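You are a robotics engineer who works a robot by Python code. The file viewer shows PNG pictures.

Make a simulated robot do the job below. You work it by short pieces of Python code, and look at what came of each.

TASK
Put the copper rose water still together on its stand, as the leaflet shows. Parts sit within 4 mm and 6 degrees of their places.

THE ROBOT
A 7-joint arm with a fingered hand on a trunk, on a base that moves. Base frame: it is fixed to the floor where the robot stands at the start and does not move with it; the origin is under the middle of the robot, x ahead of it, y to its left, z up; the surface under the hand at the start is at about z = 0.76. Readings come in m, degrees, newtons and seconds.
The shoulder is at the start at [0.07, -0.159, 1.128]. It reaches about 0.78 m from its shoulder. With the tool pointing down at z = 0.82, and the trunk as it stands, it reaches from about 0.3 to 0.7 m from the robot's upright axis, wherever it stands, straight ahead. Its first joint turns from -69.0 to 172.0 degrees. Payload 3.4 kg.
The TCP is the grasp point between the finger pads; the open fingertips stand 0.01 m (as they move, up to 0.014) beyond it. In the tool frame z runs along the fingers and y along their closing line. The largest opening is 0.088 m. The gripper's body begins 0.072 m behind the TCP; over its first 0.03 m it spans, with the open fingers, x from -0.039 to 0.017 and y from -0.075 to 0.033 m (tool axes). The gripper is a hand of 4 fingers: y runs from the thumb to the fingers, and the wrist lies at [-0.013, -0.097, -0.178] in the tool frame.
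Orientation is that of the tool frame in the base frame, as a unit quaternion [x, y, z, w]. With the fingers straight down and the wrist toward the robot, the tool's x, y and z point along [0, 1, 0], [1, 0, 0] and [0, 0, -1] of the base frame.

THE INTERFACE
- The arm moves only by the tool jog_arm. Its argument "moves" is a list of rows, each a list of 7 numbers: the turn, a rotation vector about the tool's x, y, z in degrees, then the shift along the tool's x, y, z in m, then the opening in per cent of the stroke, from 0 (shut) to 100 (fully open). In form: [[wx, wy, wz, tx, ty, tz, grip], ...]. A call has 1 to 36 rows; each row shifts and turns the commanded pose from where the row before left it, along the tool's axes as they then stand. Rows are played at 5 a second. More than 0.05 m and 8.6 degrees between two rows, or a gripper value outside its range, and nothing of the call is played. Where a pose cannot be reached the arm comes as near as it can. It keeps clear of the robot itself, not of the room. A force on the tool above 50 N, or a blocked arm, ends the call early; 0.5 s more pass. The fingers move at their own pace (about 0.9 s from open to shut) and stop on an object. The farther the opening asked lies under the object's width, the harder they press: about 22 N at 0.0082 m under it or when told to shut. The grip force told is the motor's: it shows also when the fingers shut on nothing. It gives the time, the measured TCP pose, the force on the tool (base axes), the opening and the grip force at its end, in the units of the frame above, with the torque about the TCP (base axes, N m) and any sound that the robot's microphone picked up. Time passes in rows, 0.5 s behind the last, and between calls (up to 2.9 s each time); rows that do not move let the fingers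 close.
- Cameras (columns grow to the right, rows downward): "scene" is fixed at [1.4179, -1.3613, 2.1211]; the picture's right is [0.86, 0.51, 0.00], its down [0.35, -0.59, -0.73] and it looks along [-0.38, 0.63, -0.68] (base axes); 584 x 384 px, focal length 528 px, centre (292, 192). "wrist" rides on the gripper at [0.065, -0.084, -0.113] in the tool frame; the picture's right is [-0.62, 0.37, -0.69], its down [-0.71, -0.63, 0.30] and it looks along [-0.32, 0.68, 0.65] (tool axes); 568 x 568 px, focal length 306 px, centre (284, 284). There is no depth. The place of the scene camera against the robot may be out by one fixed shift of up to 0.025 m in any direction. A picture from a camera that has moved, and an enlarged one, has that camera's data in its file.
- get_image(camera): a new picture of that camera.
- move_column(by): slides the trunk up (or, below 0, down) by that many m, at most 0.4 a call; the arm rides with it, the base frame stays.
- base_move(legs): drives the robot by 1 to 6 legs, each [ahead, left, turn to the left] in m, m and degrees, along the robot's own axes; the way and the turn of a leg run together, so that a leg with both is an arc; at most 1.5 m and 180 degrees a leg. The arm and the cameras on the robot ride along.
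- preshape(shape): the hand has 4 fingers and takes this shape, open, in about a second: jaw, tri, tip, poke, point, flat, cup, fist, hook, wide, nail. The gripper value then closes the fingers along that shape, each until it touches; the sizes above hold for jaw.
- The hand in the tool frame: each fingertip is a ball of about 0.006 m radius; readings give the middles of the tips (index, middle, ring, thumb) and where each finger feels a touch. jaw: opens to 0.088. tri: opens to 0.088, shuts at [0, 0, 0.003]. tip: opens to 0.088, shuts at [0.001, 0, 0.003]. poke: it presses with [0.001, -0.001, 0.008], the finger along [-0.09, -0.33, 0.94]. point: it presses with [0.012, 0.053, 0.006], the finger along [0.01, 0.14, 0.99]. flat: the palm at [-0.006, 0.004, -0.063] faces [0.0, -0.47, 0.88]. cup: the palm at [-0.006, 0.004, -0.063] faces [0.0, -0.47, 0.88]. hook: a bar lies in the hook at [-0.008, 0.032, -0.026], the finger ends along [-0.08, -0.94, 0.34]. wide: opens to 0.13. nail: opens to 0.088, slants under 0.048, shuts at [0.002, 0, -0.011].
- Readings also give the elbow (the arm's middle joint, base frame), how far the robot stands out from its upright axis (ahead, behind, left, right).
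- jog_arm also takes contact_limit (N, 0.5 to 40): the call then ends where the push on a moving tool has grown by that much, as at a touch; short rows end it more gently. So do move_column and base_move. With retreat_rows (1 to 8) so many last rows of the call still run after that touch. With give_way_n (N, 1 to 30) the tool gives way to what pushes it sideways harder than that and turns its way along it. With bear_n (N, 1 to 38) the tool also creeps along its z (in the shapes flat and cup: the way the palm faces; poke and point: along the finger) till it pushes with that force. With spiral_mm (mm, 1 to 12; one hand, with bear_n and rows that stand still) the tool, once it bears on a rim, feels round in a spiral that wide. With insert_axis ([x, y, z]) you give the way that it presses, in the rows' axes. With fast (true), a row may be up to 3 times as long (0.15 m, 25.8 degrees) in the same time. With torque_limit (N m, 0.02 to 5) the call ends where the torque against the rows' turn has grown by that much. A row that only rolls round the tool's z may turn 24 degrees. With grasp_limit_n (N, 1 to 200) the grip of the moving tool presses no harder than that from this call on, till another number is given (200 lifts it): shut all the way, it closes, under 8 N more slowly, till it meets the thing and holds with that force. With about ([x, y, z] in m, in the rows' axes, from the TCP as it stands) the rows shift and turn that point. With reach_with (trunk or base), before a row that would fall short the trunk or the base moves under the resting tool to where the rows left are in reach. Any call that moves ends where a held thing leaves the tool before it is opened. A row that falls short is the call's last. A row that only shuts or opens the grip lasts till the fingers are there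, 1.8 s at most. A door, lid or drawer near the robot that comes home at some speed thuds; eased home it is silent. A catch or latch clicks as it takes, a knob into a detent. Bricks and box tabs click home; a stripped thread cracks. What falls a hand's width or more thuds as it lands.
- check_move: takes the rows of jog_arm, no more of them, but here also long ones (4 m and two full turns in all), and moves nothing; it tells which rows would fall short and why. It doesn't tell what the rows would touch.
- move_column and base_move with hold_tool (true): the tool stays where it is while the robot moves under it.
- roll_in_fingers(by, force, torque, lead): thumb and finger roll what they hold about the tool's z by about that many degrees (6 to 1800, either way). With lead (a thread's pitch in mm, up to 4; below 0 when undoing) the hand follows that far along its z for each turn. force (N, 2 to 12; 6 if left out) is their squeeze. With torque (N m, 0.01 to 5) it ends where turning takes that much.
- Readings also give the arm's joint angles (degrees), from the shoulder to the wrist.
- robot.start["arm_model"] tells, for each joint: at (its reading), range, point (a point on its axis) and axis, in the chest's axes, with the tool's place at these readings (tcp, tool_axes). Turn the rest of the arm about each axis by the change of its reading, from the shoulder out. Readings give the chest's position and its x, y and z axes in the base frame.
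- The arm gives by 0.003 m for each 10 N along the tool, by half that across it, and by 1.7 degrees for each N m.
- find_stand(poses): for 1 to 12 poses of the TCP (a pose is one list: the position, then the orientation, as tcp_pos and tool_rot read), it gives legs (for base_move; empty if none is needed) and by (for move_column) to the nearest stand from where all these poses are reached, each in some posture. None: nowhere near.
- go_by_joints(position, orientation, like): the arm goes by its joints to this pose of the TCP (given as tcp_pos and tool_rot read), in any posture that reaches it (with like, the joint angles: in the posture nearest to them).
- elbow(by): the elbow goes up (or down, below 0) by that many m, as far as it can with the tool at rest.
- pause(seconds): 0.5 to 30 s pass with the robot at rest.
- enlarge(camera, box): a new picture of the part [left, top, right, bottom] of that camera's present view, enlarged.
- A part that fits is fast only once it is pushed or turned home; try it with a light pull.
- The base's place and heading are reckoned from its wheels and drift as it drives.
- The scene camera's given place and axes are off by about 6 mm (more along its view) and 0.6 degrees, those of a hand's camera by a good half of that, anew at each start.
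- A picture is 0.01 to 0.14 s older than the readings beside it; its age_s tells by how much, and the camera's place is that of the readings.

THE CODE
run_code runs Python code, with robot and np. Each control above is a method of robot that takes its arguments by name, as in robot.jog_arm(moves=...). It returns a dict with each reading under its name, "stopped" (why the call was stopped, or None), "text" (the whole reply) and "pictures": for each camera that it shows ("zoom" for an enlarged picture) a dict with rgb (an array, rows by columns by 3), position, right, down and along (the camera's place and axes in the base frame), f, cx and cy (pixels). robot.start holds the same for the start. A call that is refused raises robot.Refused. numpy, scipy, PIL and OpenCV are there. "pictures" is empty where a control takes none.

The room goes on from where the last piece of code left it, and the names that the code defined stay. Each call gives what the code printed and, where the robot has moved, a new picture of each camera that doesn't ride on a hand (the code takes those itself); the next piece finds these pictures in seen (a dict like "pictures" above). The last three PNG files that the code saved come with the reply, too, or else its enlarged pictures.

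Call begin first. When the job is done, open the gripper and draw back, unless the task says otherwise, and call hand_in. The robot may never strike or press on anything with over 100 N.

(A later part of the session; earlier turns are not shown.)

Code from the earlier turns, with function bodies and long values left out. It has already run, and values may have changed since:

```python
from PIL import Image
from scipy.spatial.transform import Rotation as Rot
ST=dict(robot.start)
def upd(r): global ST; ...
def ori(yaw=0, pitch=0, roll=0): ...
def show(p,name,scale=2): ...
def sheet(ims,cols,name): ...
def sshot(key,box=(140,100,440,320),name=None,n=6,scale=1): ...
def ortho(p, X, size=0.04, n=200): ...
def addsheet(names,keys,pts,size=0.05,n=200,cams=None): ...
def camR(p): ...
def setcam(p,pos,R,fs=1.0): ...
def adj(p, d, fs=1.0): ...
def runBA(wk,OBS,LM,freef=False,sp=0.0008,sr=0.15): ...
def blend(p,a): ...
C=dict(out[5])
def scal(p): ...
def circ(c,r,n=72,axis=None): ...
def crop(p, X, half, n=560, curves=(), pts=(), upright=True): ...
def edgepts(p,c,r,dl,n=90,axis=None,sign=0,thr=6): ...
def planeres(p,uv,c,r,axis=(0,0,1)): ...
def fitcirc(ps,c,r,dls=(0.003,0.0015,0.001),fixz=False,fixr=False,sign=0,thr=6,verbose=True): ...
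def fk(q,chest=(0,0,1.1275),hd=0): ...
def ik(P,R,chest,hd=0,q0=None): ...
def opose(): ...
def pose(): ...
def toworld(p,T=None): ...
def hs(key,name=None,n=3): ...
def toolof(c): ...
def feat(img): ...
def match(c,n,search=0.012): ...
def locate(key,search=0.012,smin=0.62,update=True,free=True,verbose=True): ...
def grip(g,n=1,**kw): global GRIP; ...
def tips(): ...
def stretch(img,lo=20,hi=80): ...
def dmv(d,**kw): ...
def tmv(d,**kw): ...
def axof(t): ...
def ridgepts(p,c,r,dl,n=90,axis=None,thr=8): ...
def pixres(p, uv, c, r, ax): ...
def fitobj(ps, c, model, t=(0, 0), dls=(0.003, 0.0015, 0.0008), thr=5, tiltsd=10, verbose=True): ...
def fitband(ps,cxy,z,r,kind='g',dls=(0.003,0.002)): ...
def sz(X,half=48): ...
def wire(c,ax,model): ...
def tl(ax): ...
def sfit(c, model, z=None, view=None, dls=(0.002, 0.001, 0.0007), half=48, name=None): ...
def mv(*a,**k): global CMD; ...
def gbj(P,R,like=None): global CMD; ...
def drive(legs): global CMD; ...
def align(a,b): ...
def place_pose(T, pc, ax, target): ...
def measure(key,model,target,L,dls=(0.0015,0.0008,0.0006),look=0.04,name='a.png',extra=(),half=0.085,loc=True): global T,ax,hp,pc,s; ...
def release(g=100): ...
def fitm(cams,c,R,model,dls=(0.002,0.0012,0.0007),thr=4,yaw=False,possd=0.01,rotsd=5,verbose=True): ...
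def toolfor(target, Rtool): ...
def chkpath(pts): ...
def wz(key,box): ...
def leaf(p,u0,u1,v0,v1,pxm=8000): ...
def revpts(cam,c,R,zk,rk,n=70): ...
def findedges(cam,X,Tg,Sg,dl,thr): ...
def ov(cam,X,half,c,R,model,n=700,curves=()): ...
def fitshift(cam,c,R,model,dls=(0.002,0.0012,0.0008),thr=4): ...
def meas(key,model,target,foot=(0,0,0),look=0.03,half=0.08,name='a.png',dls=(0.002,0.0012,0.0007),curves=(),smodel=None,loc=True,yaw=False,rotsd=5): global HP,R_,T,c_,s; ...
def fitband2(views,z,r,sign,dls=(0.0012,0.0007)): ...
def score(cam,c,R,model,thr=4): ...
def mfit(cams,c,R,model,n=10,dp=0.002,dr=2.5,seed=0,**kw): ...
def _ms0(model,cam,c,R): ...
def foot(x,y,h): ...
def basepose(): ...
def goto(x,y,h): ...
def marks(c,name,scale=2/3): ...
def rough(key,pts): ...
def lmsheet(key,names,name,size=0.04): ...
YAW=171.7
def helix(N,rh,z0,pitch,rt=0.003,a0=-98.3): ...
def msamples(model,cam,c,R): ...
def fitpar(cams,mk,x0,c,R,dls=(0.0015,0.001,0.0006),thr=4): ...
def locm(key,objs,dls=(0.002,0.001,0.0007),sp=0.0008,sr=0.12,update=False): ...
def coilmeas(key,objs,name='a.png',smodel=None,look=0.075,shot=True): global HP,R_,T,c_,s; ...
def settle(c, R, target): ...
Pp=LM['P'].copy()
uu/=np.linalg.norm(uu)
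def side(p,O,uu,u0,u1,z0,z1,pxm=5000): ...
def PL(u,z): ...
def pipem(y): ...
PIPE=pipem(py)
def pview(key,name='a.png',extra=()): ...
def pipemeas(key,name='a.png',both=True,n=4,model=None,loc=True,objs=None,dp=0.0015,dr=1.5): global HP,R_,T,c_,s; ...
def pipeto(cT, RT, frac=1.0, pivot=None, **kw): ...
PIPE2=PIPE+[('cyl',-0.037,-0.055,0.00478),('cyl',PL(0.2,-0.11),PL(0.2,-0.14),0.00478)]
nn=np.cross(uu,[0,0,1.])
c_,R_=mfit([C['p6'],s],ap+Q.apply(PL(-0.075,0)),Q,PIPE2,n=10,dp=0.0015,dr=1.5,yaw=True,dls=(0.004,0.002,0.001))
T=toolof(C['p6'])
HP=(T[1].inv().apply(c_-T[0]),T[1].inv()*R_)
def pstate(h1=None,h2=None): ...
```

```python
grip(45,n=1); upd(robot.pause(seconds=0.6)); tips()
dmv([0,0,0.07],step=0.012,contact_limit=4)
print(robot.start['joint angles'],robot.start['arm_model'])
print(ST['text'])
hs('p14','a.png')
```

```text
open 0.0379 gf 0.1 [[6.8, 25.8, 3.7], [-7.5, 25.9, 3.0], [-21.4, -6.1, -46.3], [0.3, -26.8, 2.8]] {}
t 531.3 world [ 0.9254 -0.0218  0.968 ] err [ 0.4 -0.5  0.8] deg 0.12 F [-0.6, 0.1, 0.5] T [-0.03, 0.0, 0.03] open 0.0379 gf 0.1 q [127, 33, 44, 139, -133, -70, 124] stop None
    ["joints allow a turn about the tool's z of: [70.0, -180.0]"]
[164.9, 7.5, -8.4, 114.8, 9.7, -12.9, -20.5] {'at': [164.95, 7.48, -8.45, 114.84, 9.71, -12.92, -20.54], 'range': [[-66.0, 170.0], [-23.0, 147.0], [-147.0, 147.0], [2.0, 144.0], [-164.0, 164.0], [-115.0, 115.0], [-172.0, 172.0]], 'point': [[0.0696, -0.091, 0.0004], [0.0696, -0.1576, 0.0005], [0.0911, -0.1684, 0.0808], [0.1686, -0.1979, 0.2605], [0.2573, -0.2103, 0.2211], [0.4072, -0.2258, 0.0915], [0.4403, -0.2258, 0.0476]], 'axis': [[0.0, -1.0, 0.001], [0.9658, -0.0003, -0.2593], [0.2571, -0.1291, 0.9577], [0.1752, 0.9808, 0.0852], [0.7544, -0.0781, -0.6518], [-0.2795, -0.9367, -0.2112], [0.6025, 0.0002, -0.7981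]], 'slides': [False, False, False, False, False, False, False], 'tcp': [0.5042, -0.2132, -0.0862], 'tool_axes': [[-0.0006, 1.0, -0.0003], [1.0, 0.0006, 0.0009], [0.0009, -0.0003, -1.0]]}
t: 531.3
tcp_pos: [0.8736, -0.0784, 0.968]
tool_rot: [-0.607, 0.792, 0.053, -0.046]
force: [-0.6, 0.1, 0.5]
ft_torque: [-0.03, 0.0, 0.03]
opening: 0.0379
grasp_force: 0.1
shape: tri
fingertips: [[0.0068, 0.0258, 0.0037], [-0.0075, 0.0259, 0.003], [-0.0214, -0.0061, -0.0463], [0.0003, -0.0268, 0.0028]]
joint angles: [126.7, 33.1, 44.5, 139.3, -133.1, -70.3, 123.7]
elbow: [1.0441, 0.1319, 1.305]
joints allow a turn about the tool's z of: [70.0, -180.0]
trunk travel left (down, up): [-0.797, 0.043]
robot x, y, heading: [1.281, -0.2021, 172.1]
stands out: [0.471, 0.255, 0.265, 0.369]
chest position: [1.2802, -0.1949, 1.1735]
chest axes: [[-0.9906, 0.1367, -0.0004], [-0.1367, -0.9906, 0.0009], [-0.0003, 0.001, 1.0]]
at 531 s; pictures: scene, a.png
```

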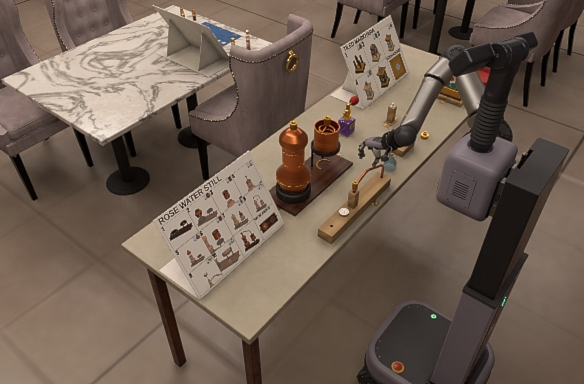

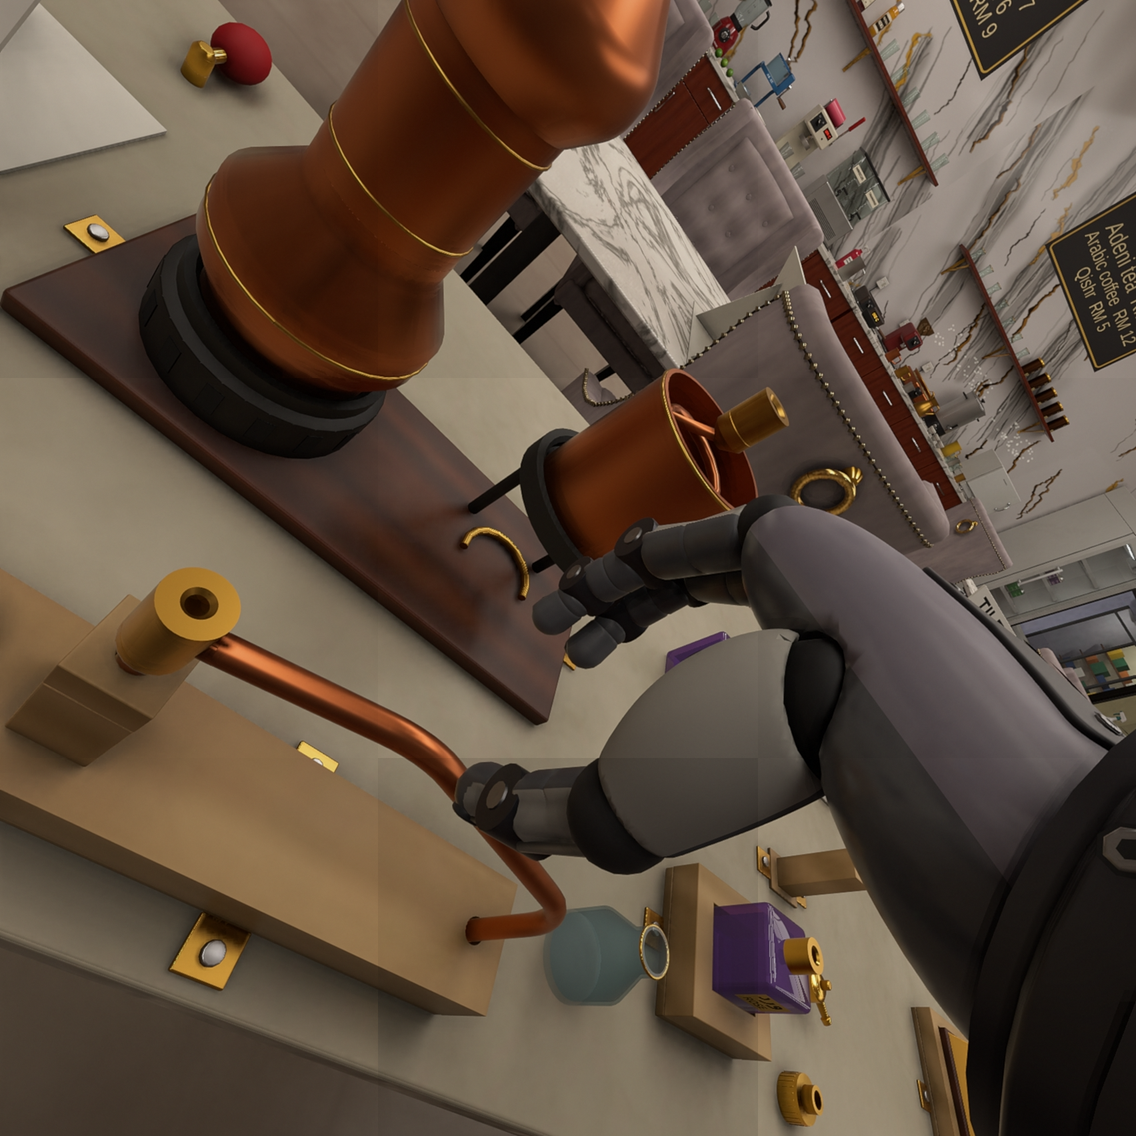

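```python
UG=0.094; ZG=-0.0039; SL=22
Rg=Rot.from_rotvec(-nn*SL,degrees=True)*ori(YAW)
print(np.round(Rg.as_matrix(),3))
Pg=Pp+PL(UG,ZG)
Pf=np.array([0.6774,-0.1138,1.127+0.03])+PL(UG,ZG)
bx,by,bh=basepose(); print(bx,by,bh)
for dx,dy in [(0,0),(0.03,0),(0.02,0.05),(0.02,0.1)]:
  for q0 in ([164.9,7.5,-8.4,114.8,9.7,-12.9,-20.5],[150,40,-20,120,20,-30,-20],[127,33,44,139,-133,-70,124]):
    ch=np.array([bx+dx,by+dy,1.175]); out=[]
    q=q0
    for P in (Pg,Pg+[0,0,0.1],Pg+[-0.05,0,0.24],Pf):
        q,e,_=ik(P,Rg,ch,bh,q); out.append((np.round(q).astype(int).tolist(),round(e,1)))
    print(dx,dy,out)
Image.new('RGB',(8,8)).save('a.png')
```

```text
[[-0.134 -0.99  -0.055]
 [-0.917  0.144 -0.371]
 [ 0.375  0.001 -0.927]]
1.3317237294735298 -0.14898218532414792 171.60319457907747
0 0 [([134, 30, 10, 134, -5, 31, -11], np.float64(0.0)), ([159, 24, 6, 139, 3, 15, -7], np.float64(0.0)), ([170, 33, 20, 121, -51, -24, 52], np.float64(0.1)), ([132, 18, 39, 68, -39, -38, 34], np.float64(0.0))]
0 0 [([133, 35, 13, 134, 1, 31, -21], np.float64(0.0)), ([159, 27, 7, 139, 12, 15, -17], np.float64(0.0)), ([170, 33, 20, 121, -51, -24, 52], np.float64(0.1)), ([132, 18, 39, 68, -39, -38, 34], np.float64(0.0))]
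0 0 [([118, 59, 34, 134, -154, -37, 116], np.float64(0.0)), ([141, 62, 33, 139, -122, -39, 96], np.float64(0.0)), ([147, 57, 52, 121, -83, -50, 70], np.float64(0.0)), ([120, 27, 64, 68, -69, -49, 45], np.float64(0.0))]
0.03 0 [([132, 28, 13, 127, -3, 27, -10], np.float64(0.0)), ([155, 23, 9, 132, 4, 12, -7], np.float64(0.0)), ([169, 13, 9, 114, 8, -18, 2], np.float64(0.0)), ([132, 0, 12, 54, 9, -39, 7], np.float64(0.0))]
0.03 0 [([131, 32, 15, 127, 3, 27, -20], np.float64(0.0)), ([155, 25, 10, 132, 12, 12, -16], np.float64(0.0)), ([170, 11, 7, 114, 15, -18, -4], np.float64(0.0)), ([132, -2, 8, 54, 15, -40, 4], np.float64(0.0))]
0.03 0 [([117, 54, 36, 128, -150, -34, 116], np.float64(0.0)), ([139, 56, 34, 132, -120, -35, 96], np.float64(0.0)), ([143, 52, 53, 114, -81, -48, 67], np.float64(0.0)), ([115, 20, 67, 54, -66, -51, 38], np.float64(0.0))]
0.02 0.05 [([131, 17, 18, 130, 2, 33, -4], np.float64(0.0)), ([155, 14, 16, 135, 10, 17, -2], np.float64(0.0)), ([170, 11, 16, 117, -8, -15, 24], np.float64(0.1)), ([134, 0, 21, 59, -6, -36, 21], np.float64(0.0))]
0.02 0.05 [([129, 23, 20, 130, 8, 34, -14], np.float64(0.0)), ([154, 17, 17, 135, 18, 18, -12], np.float64(0.0)), ([148, 42, 49, 117, 99, 43, -103], np.float64(0.1)), ([119, 16, 63, 59, 114, 48, -134], np.float64(0.0))]
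0.02 0.05 [([112, 46, 42, 130, -153, -42, 125], np.float64(0.0)), ([132, 49, 43, 135, -125, -41, 109], np.float64(0.0)), ([138, 48, 61, 117, -87, -51, 79], np.float64(0.0)), ([115, 18, 71, 59, -74, -52, 48], np.float64(0.0))]
0.02 0.1 [([131, 6, 23, 129, 10, 36, 1], np.float64(0.0)), ([154, 5, 23, 134, 18, 19, 2], np.float64(0.0)), ([146, 34, 52, 116, 97, 42, -93], np.float64(0.1)), ([118, 10, 65, 57, 111, 49, -128], np.float64(0.0))]
0.02 0.1 [([128, 11, 26, 129, 14, 37, -8], np.float64(0.0)), ([153, 9, 25, 134, 25, 20, -8], np.float64(0.0)), ([147, 34, 52, 116, 98, 42, -93], np.float64(0.1)), ([118, 10, 65, 57, 112, 49, -128], np.float64(0.0))]
0.02 0.1 [([108, 36, 47, 129, -151, -49, 131], np.float64(0.0)), ([126, 40, 52, 134, -127, -47, 118], np.float64(0.0)), ([133, 40, 68, 116, -91, -55, 88], np.float64(0.0)), ([113, 12, 76, 56, -80, -55, 54], np.float64(0.0))]
at 531 s; pictures: a.png
```

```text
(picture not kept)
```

```python
cP,RP=c_.copy(),R_
def pipefix(key,name='a.png',n=3,model=None):
    # pipe at rest in the world: refresh HP from last world pose, then measure
    global HP
    t=pose(); HP=(t[1].inv().apply(cP-t[0]),t[1].inv()*RP)
    pipemeas(key,name,n=n,model=model or PIPE,dp=0.001,dr=1)
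def gstate():
    g=T[1].inv().apply(c_+R_.apply(PL(UG,ZG))-T[0]); d=T[1].inv().apply(R_.apply(PL(np.cos(np.radians(SL)),-np.sin(np.radians(SL)))))
    print('grip point in tool mm',np.round(g*1000,2),'tube dir in tool deg (y,z)',np.round(np.degrees(d[1:]),2))
Rg=RP*Rot.from_rotvec(-nn*SL,degrees=True)*ori(YAW)
Pg=cP+RP.apply(PL(UG,ZG))-Rg.apply([0,0,0.004])
pre=Pg-Rg.apply([0,0,0.04])
print(chkpath([(pre,Rg),(Pg,Rg)]))
mv(pre,Rg,step=0.012,astep=4,grip=35,contact_limit=4)
mv(Pg-Rg.apply([0,0,0.002]),Rg,step=0.005,hold=2,contact_limit=3)
pipefix('p15'); gstate(); tips()
```

```text
True
t 533.7 world [0.9296 0.0149 0.9478] err [ 0.5 -0.8 -1.3] deg 0.43 F [0.5, 1.0, 0.7] T [-0.02, -0.01, 0.01] open 0.0309 gf 0.1 q [132, 62, 29, 137, -140, -36, 105] stop None
    ["joints allow a turn about the tool's z of: [220.0, -210.0]"]
t 536.2 world [0.9283 0.002  0.9144] err [0.9 0.4 0.6] deg 0.43 F [0.26, -0.14, -0.33] T [0.0, -0.02, 0.03] open 0.0309 gf 0.1 q [119, 59, 35, 135, -151, -38, 114] stop None
    ["joints allow a turn about the tool's z of: [220.0, -220.0]"]
score 128.7
fit [ 0.915  -0.0938  0.9119] axis deg [ 0.18 -0.2 ] [[(44, 0.38), (24, 0.25), (26, 0.43), (32, 0.07), (23, 0.16)], [(43, 0.36), (43, 0.29), (26, 0.13), (32, 0.07), (26, 0.19)]]
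rot deg [0.2  0.18 0.59] apex in tool [20.7 -0.2  8.8] rel rot [21.66 -2.81 -0.04]
tip1 [ 0.9148 -0.0936  0.8519] tip2 [0.9417 0.1048 0.7655]
grip point in tool mm [ 1.27 -0.2   6.29] tube dir in tool deg (y,z) [-0.03  0.16]
open 0.0309 gf 0.1 [[7.1, 21.1, 3.4], [-8.4, 20.5, 4.6], [-21.5, -5.6, -45.5], [-0.1, -21.7, 1.9]] {}
at 536 s; pictures: scene, a.png
```

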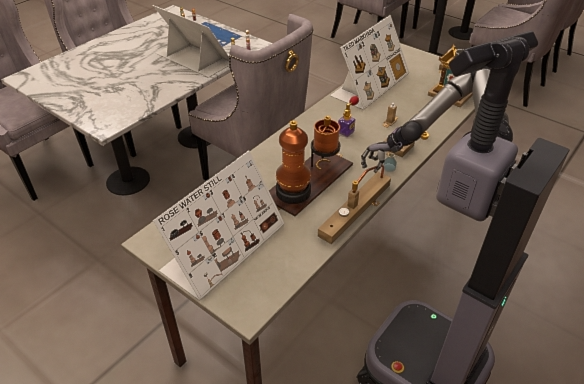

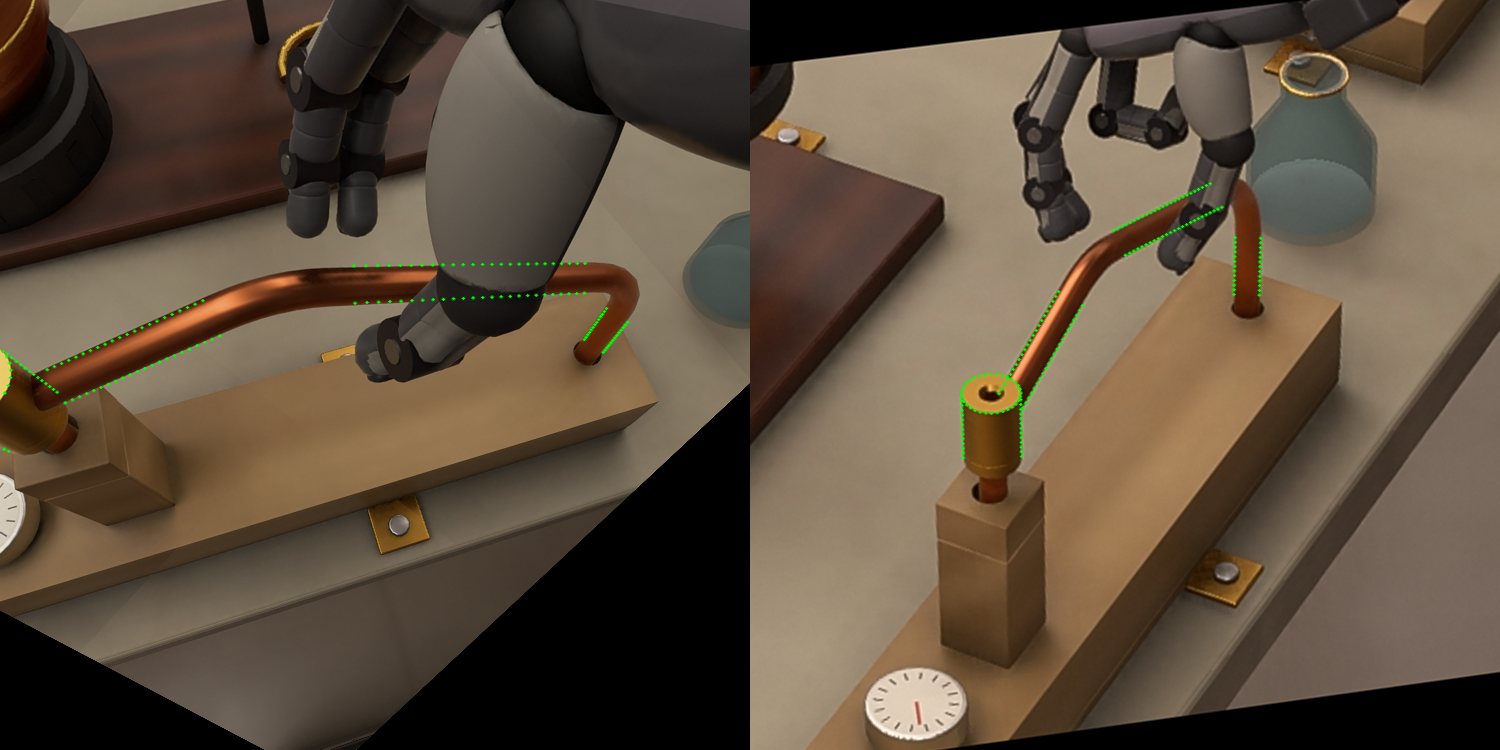

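```python
grip(17,n=3); tips()
tmv([0.0008,0,0.0026],step=0.001,hold=2,ease=False,contact_limit=3)
cP,RP=c_.copy(),R_
pipefix('p16',None); gstate(); tips()
def tipview(key,name='a.png',half=0.035):
    cs=[]
    c=C[key]; X=T[0]
    ims=[]
    for q in (c,sz(X,half=20)):
        cs=[]
        for t in np.array(ST['fingertips'])[[0,1,3]]:
            p=T[0]+T[1].apply(t); d=p-q['position']; d/=np.linalg.norm(d); e1=np.cross(d,[0,0,1]); e1/=np.linalg.norm(e1); e2=np.cross(d,e1)
            a=np.linspace(0,2*np.pi,24)[:,None]; cs.append(p+0.006*(np.cos(a)*e1+np.sin(a)*e2))
        ims.append(ov(q,X,half,c_,R_,PIPE,n=750,curves=cs))
    sheet(ims,2,name)
tipview('p16')
```

```text
open 0.0142 gf 0.1 [[6.9, 12.2, 4.1], [-7.5, 13.5, 4.4], [-20.6, -5.9, -47.3], [0.4, -15.2, 3.6]] {}
t 538.6 world [ 0.9288 -0.0008  0.9117] err [ 1.6 -0.7 -0. ] deg 0.42 F [0.02, -0.28, 0.3] T [0.04, -0.02, 0.01] open 0.0142 gf 0.0 q [118, 58, 36, 135, -152, -38, 114] stop None
    ["joints allow a turn about the tool's z of: [220.0, -220.0]"]
score 127.7
fit [ 0.9148 -0.0938  0.9118] axis deg [-0.29 -0.06] [[(44, 0.22), (28, 0.19), (25, 0.39), (32, 0.19), (23, 0.18)], [(43, 0.2), (45, 0.43), (26, 0.13), (32, 0.15), (26, 0.2)]]
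rot deg [ 0.06 -0.29  0.74] apex in tool [19.   0.5  5.7] rel rot [21.55 -3.22  0.18]
tip1 [ 0.9151 -0.0937  0.8518] tip2 [0.9422 0.1046 0.7652]
grip point in tool mm [-0.42  0.44  3.25] tube dir in tool deg (y,z) [-0.09  0.21]
open 0.0142 gf 0.0 [[6.9, 12.2, 4.1], [-7.5, 13.5, 4.4], [-20.6, -5.9, -47.3], [0.4, -15.2, 3.6]] {}
at 539 s; pictures: scene, a.png
```

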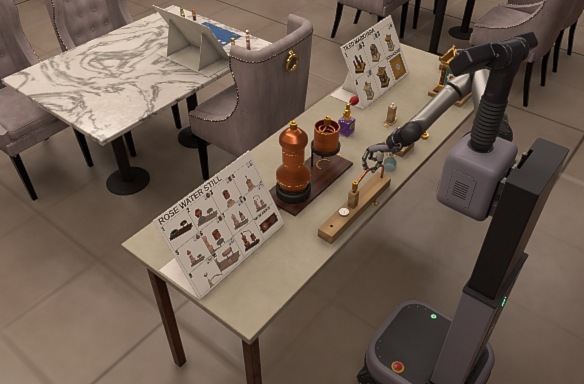

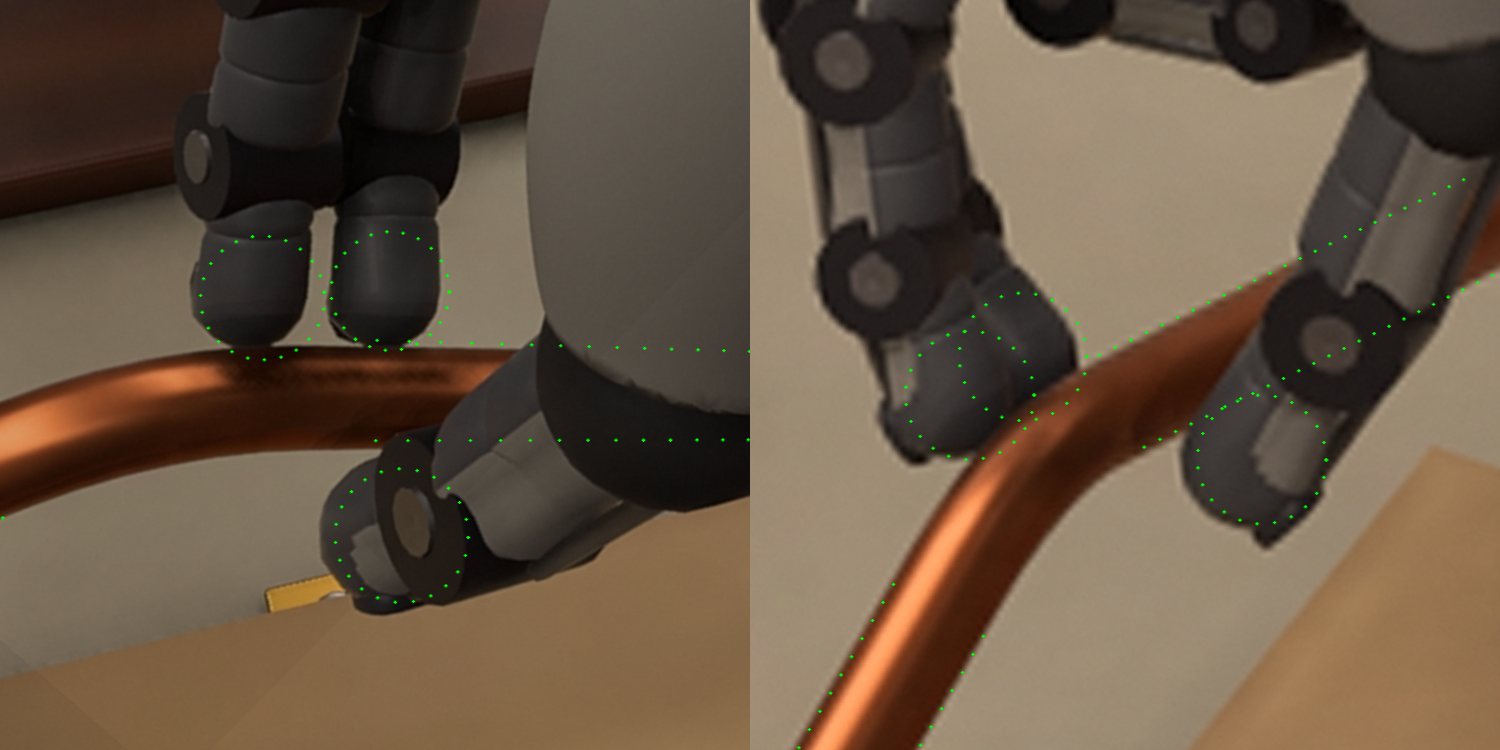

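```python
tmv([0,0.0005,-0.0012],step=0.001,hold=2,ease=False,contact_limit=3)
pipefix('p17',None,n=2); gstate()
grip(0,n=4,grasp_limit_n=4); upd(robot.pause(seconds=1.0)); print(ST['mean force'] if 'mean force' in ST else ST['force']); tips()
pipefix('p18',None,n=3); gstate(); tipview('p18')
```

```text
t 539.6 world [0.927  0.0012 0.913 ] err [0.3 0.8 0.2] deg 0.41 F [0.32, -0.14, 0.21] T [-0.01, -0.02, -0.02] open 0.0142 gf 0.0 q [118, 59, 36, 135, -151, -38, 114] stop None
    ["joints allow a turn about the tool's z of: [220.0, -220.0]"]
score 126.9
fit [ 0.9148 -0.0939  0.9119] axis deg [-0.32  0.11] [[(44, 0.24), (26, 0.18), (26, 0.18), (32, 0.21), (23, 0.17)], [(43, 0.17), (46, 0.47), (26, 0.46), (32, 0.14), (26, 0.25)]]
rot deg [-0.11 -0.32  0.83] apex in tool [20.1  0.1  7.4] rel rot [21.35 -3.22  0.32]
tip1 [ 0.9151 -0.094   0.8519] tip2 [0.942  0.1041 0.7646]
grip point in tool mm [0.68 0.1  4.93] tube dir in tool deg (y,z) [0.02 0.41]
[0.14, 0.27, 0.08]
open 0.0043 gf 4.0 [[7.6, 8.3, 3.9], [-6.5, 9.2, 4.1], [-20.2, -4.7, -52.5], [-0.3, -9.9, 3.2]] {'touch': [[0.008, 0.0044, 0.0044], [-0.0067, 0.0038, 0.0038], None, [-0.0004, -0.0063, 0.0029]]}
score 130.3
fit [ 0.9146 -0.0939  0.9119] axis deg [-0.21 -0.13] [[(44, 0.23), (26, 0.18), (26, 0.37), (32, 0.2), (23, 0.16)], [(43, 0.2), (45, 0.53), (26, 0.13), (32, 0.15), (26, 0.25)]]
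rot deg [ 0.12 -0.21  0.68] apex in tool [20.3  0.   7. ] rel rot [21.57 -3.15  0.14]
tip1 [ 0.9149 -0.0938  0.8519] tip2 [0.9421 0.1046 0.7655]
grip point in tool mm [ 0.86 -0.01  4.53] tube dir in tool deg (y,z) [-0.08  0.2 ]
at 542 s; pictures: scene, a.png
```

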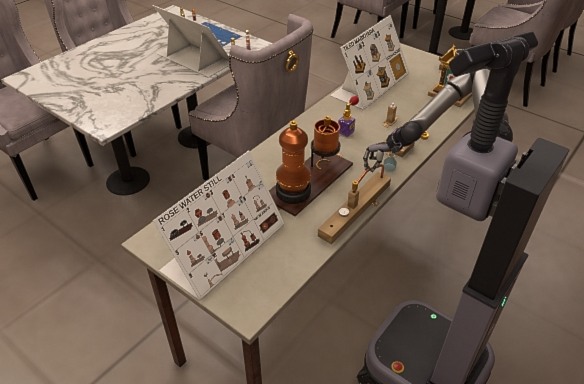

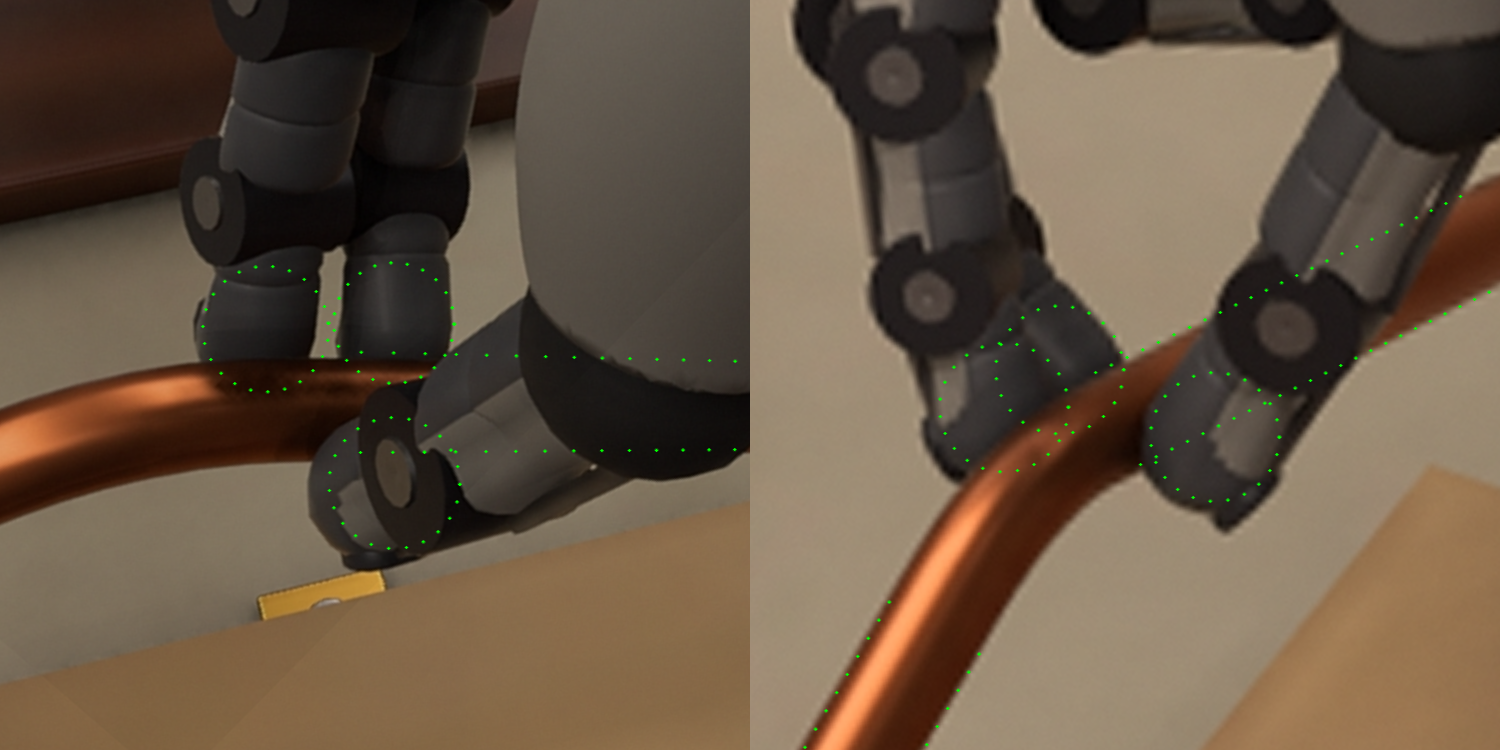

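```python
grip(0,n=3,grasp_limit_n=7); upd(robot.pause(seconds=1.0)); print(ST.get('mean force',ST['force'])); tips()
dmv([0,0,0.006],step=0.0015,hold=3,ease=False,contact_limit=4); tips()
pipemeas('p19',None,n=3,dp=0.001,dr=1); gstate(); pstate()
upd(robot.pause(seconds=10)); print(ST.get('mean force',ST['force'])); tips()
pipemeas('p20','b.png',n=3,dp=0.001,dr=1); gstate(); pstate(); tipview('p20')
```

```text
[0.27, -0.14, 0.14]
open 0.0036 gf 6.7 [[6.3, 8.1, 4.4], [-7.3, 7.9, 4.3], [-21.6, -4.0, -54.9], [-0.3, -9.9, 3.2]] {'touch': [[0.008, 0.004, 0.004], [-0.0074, 0.0039, 0.0035], None, [0.0, -0.0056, 0.0027]]}
t 545.6 world [ 0.9261 -0.0008  0.9178] err [-0.7 -1.3 -1. ] deg 0.4 F [-0.06, 0.3, -1.08] T [-0.04, -0.01, 0.03] open 0.0035 gf 6.8 q [120, 59, 36, 135, -150, -38, 113] stop None
    ['touch: [[0.0073, 0.0043, 0.0036], [-0.0072, 0.0041, 0.0036], -, [0.0006, -0.0061, 0.0028]]', "joints allow a turn about the tool's z of: [220.0, -210.0]"]
open 0.0035 gf 6.8 [[6.3, 8.1, 4.4], [-7.3, 7.9, 4.3], [-21.6, -4.0, -54.9], [-0.3, -9.9, 3.2]] {'touch': [[0.0073, 0.0043, 0.0036], [-0.0072, 0.0041, 0.0036], None, [0.0006, -0.0061, 0.0028]]}
score 135.6
fit [ 0.9138 -0.0947  0.9175] axis deg [-0.3   0.05] [[(44, 0.21), (25, 0.18), (23, 0.49), (32, 0.23), (22, 0.15)], [(43, 0.17), (47, 0.44), (26, 0.09), (32, 0.13), (26, 0.25)]]
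rot deg [-0.05 -0.3   0.42] apex in tool [20.1  0.1  7.1] rel rot [21.41 -3.22 -0.13]
tip1 [ 0.9141 -0.0948  0.8575] tip2 [0.9424 0.1032 0.7705]
grip point in tool mm [0.68 0.01 4.66] tube dir in tool deg (y,z) [-0.38  0.35]
roll,pitch,yaw [-0.3  -0.    0.42] tip1-hole (u,n,z) [-1.   0.6 -8.3] tip2-hole [ -1.   -0.4 -27.9] apex in tool [20.1  0.1  7.1]
[-0.03, 0.12, -0.96]
open 0.0034 gf 7.1 [[7.9, 7.9, 4.7], [-7.3, 7.9, 4.3], [-21.6, -4.0, -54.9], [1.4, -9.9, 2.3]] {'touch': [[0.008, 0.0039, 0.0038], [-0.0076, 0.0038, 0.0033], None, [0.001, -0.0066, 0.0028]]}
score 140.0
fit [ 0.9143 -0.0953  0.9173] axis deg [-0.5  -0.25] [[(44, 0.22), (27, 0.18), (22, 0.48), (32, 0.23), (23, 0.08)], [(43, 0.19), (45, 0.34), (26, 0.09), (32, 0.14), (26, 0.22)]]
rot deg [ 0.25 -0.5   0.56] apex in tool [20.8 -0.   7.1] rel rot [21.72 -3.4   0.05]
tip1 [ 0.9148 -0.095   0.8573] tip2 [0.9428 0.1035 0.7714]
grip point in tool mm [ 1.36 -0.1   4.56] tube dir in tool deg (y,z) [-0.3   0.02]
roll,pitch,yaw [-0.46  0.32  0.56] tip1-hole (u,n,z) [-1.1  1.3 -8.5] tip2-hole [ -0.7   0.  -27. ] apex in tool [20.8 -0.   7.1]
at 556 s; pictures: scene, b.png, a.png
```

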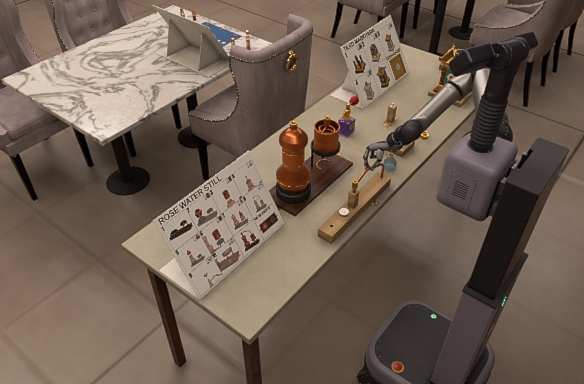

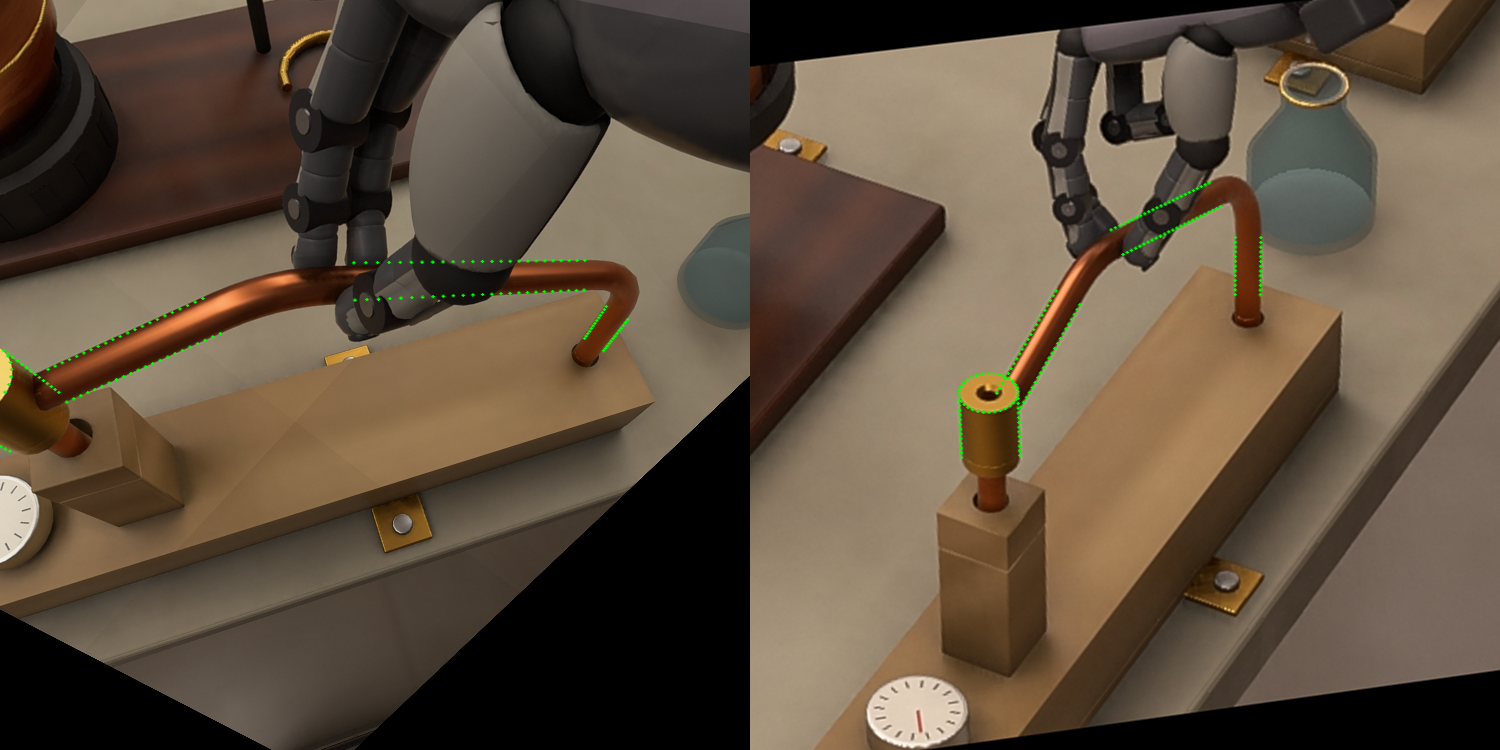

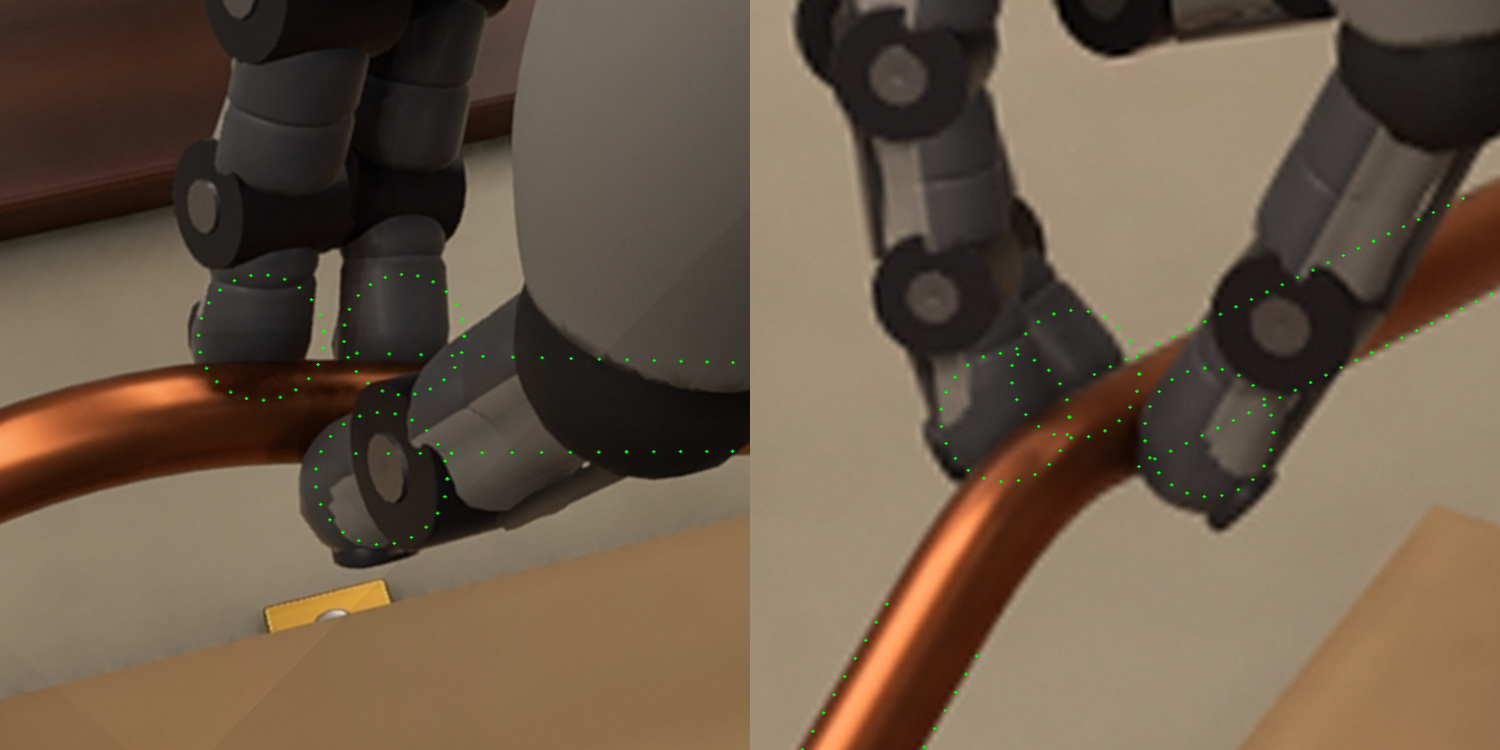

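```python
dmv(np.array([0,0,0.020])+0.0005*uu,step=0.002,hold=3,ease=False,contact_limit=3); tips()
pipemeas('p21',None,n=3,dp=0.001,dr=1); gstate(); pstate()
dmv([0,0,0.014],step=0.002,hold=3,ease=False,contact_limit=3); tips()
upd(robot.pause(seconds=3))
pipemeas('p22','a.png',n=3,dp=0.001,dr=1,model=PIPE2); gstate(); pstate(); tips()
```

```text
t 558.6 world [0.9272 0.0021 0.9386] err [ 0.4  1.1 -0.2] deg 0.39 F [-0.17, -0.1, -1.08] T [0.03, 0.02, -0.02] open 0.0034 gf 7.4 q [125, 60, 34, 136, -144, -38, 110] stop None
    ['touch: [[0.0084, 0.0034, 0.0034], [-0.0071, 0.0043, 0.0037], -, [0.0003, -0.0064, 0.0031]]', "joints allow a turn about the tool's z of: [220.0, -210.0]"]
open 0.0034 gf 7.4 [[7.9, 7.9, 4.7], [-7.3, 7.9, 4.3], [-21.6, -4.0, -54.9], [1.4, -9.9, 2.3]] {'touch': [[0.0084, 0.0034, 0.0034], [-0.0071, 0.0043, 0.0037], None, [0.0003, -0.0064, 0.0031]]}
score 154.0
fit [ 0.9146 -0.0937  0.9388] axis deg [-0.32  0.45] [[(44, 0.26), (29, 0.18), (26, 0.15), (32, 0.13), (24, 0.07)], [(43, 0.3), (45, 0.34), (26, 0.08), (32, 0.1), (26, 0.19)]]
rot deg [-0.46 -0.31  0.76] apex in tool [20.9  0.   7.4] rel rot [20.99 -3.24  0.3 ]
tip1 [ 0.9149 -0.0942  0.8788] tip2 [0.942  0.1033 0.7904]
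grip point in tool mm [1.44 0.06 5.08] tube dir in tool deg (y,z) [-0.03  0.76]
roll,pitch,yaw [-0.38 -0.41  0.76] tip1-hole (u,n,z) [-0.3  1.3 13. ] tip2-hole [-0.9 -0.8 -8. ] apex in tool [20.9  0.   7.4]
t 561.0 world [ 0.9271 -0.0004  0.9527] err [ 0.3 -1.3 -0.1] deg 0.39 F [-0.18, -0.01, -0.85] T [-0.05, 0.03, -0.01] open 0.0034 gf 7.0 q [129, 59, 34, 137, -140, -38, 108] stop None
    ['touch: [[0.0072, 0.0038, 0.0044], [-0.0073, 0.0042, 0.0041], -, [0.0011, -0.0057, 0.0027]]', "joints allow a turn about the tool's z of: [220.0, -210.0]"]
open 0.0034 gf 7.0 [[7.9, 7.9, 4.7], [-7.3, 7.9, 4.3], [-21.6, -4.0, -54.9], [1.4, -9.9, 2.3]] {'touch': [[0.0072, 0.0038, 0.0044], [-0.0073, 0.0042, 0.0041], None, [0.0011, -0.0057, 0.0027]]}
score 215.8
fit [ 0.9144 -0.0952  0.9565] axis deg [0.74 2.22] [[(44, 0.21), (29, 0.27), (26, 0.08), (32, 0.17), (24, 0.08), (13, 0.21), (30, 0.19)], [(42, 0.36), (45, 0.28), (26, 0.05), (32, 0.09), (26, 0.16), (18, 0.06), (30, 0.08)]]
rot deg [-2.21  0.75  0.84] apex in tool [20.8 -0.2  6.6] rel rot [19.22 -2.2   0.22]
tip1 [ 0.9136 -0.0975  0.8965] tip2 [0.9388 0.0973 0.8016]
grip point in tool mm [ 1.21 -0.07  4.93] tube dir in tool deg (y,z) [0.34 2.66]
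roll,pitch,yaw [ 0.42 -2.3   0.84] tip1-hole (u,n,z) [-3.8  0.5 30.7] tip2-hole [-7.4 -3.1  3.2] apex in tool [20.8 -0.2  6.6]
open 0.0044 gf 6.8 [[8.3, 8.4, 3.0], [-7.3, 7.9, 4.3], [-21.6, -4.0, -54.9], [1.4, -9.9, 2.3]] {'touch': [[0.0076, 0.0044, 0.0028], [-0.0063, 0.0039, 0.004], None, [0.0017, -0.0057, 0.0031]]}
at 564 s; pictures: scene, a.png
```

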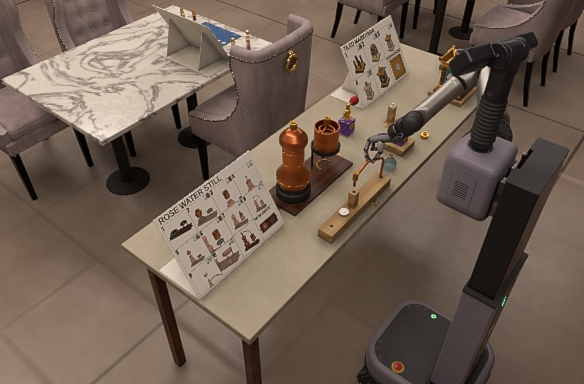

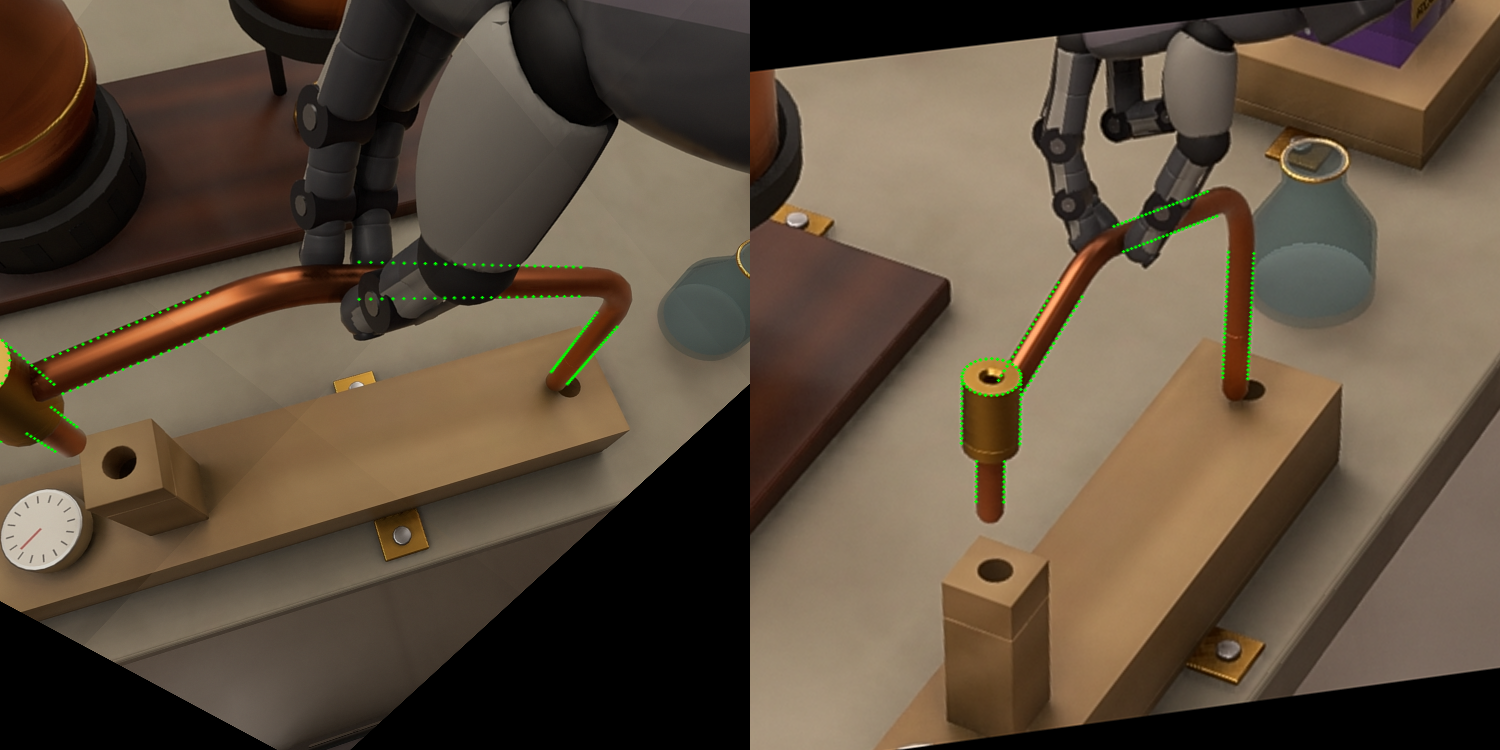

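```python
dmv([0,0,0.003],step=0.002,ease=False,quiet=True)
upd(robot.pause(seconds=5)); print(ST.get('mean force',ST['force']),ST['ft_torque'])
pipemeas('p23','a.png',n=3,dp=0.001,dr=1.5,model=PIPE2); gstate(); pstate(); tips()
```

```text
[0.07, -0.14, -1.03] [-0.02, 0.0, 0.0]
score 213.2
fit [ 0.9148 -0.095   0.9585] axis deg [0.28 1.93] [[(44, 0.25), (30, 0.23), (26, 0.12), (32, 0.13), (23, 0.1), (13, 0.15), (30, 0.23)], [(44, 0.23), (45, 0.32), (26, 0.11), (32, 0.12), (26, 0.18), (18, 0.08), (30, 0.07)]]
rot deg [-1.93  0.3   1.06] apex in tool [20.9 -0.1  6.9] rel rot [19.54 -2.57  0.52]
tip1 [ 0.9145 -0.097   0.8985] tip2 [0.9396 0.0983 0.8048]
grip point in tool mm [1.33 0.09 5.1 ] tube dir in tool deg (y,z) [0.4  2.29]
roll,pitch,yaw [ 0.01 -1.95  1.06] tip1-hole (u,n,z) [-3.1  1.3 32.7] tip2-hole [-6.2 -2.4  6.4] apex in tool [20.9 -0.1  6.9]
open 0.0041 gf 7.1 [[8.3, 8.4, 3.0], [-7.3, 7.9, 4.3], [-21.6, -4.0, -54.9], [1.4, -9.9, 2.3]] {'touch': [[0.0076, 0.0042, 0.0048], [-0.0077, 0.0034, 0.0044], None, [0.0009, -0.0058, 0.0033]]}
at 570 s; pictures: scene, a.png
```

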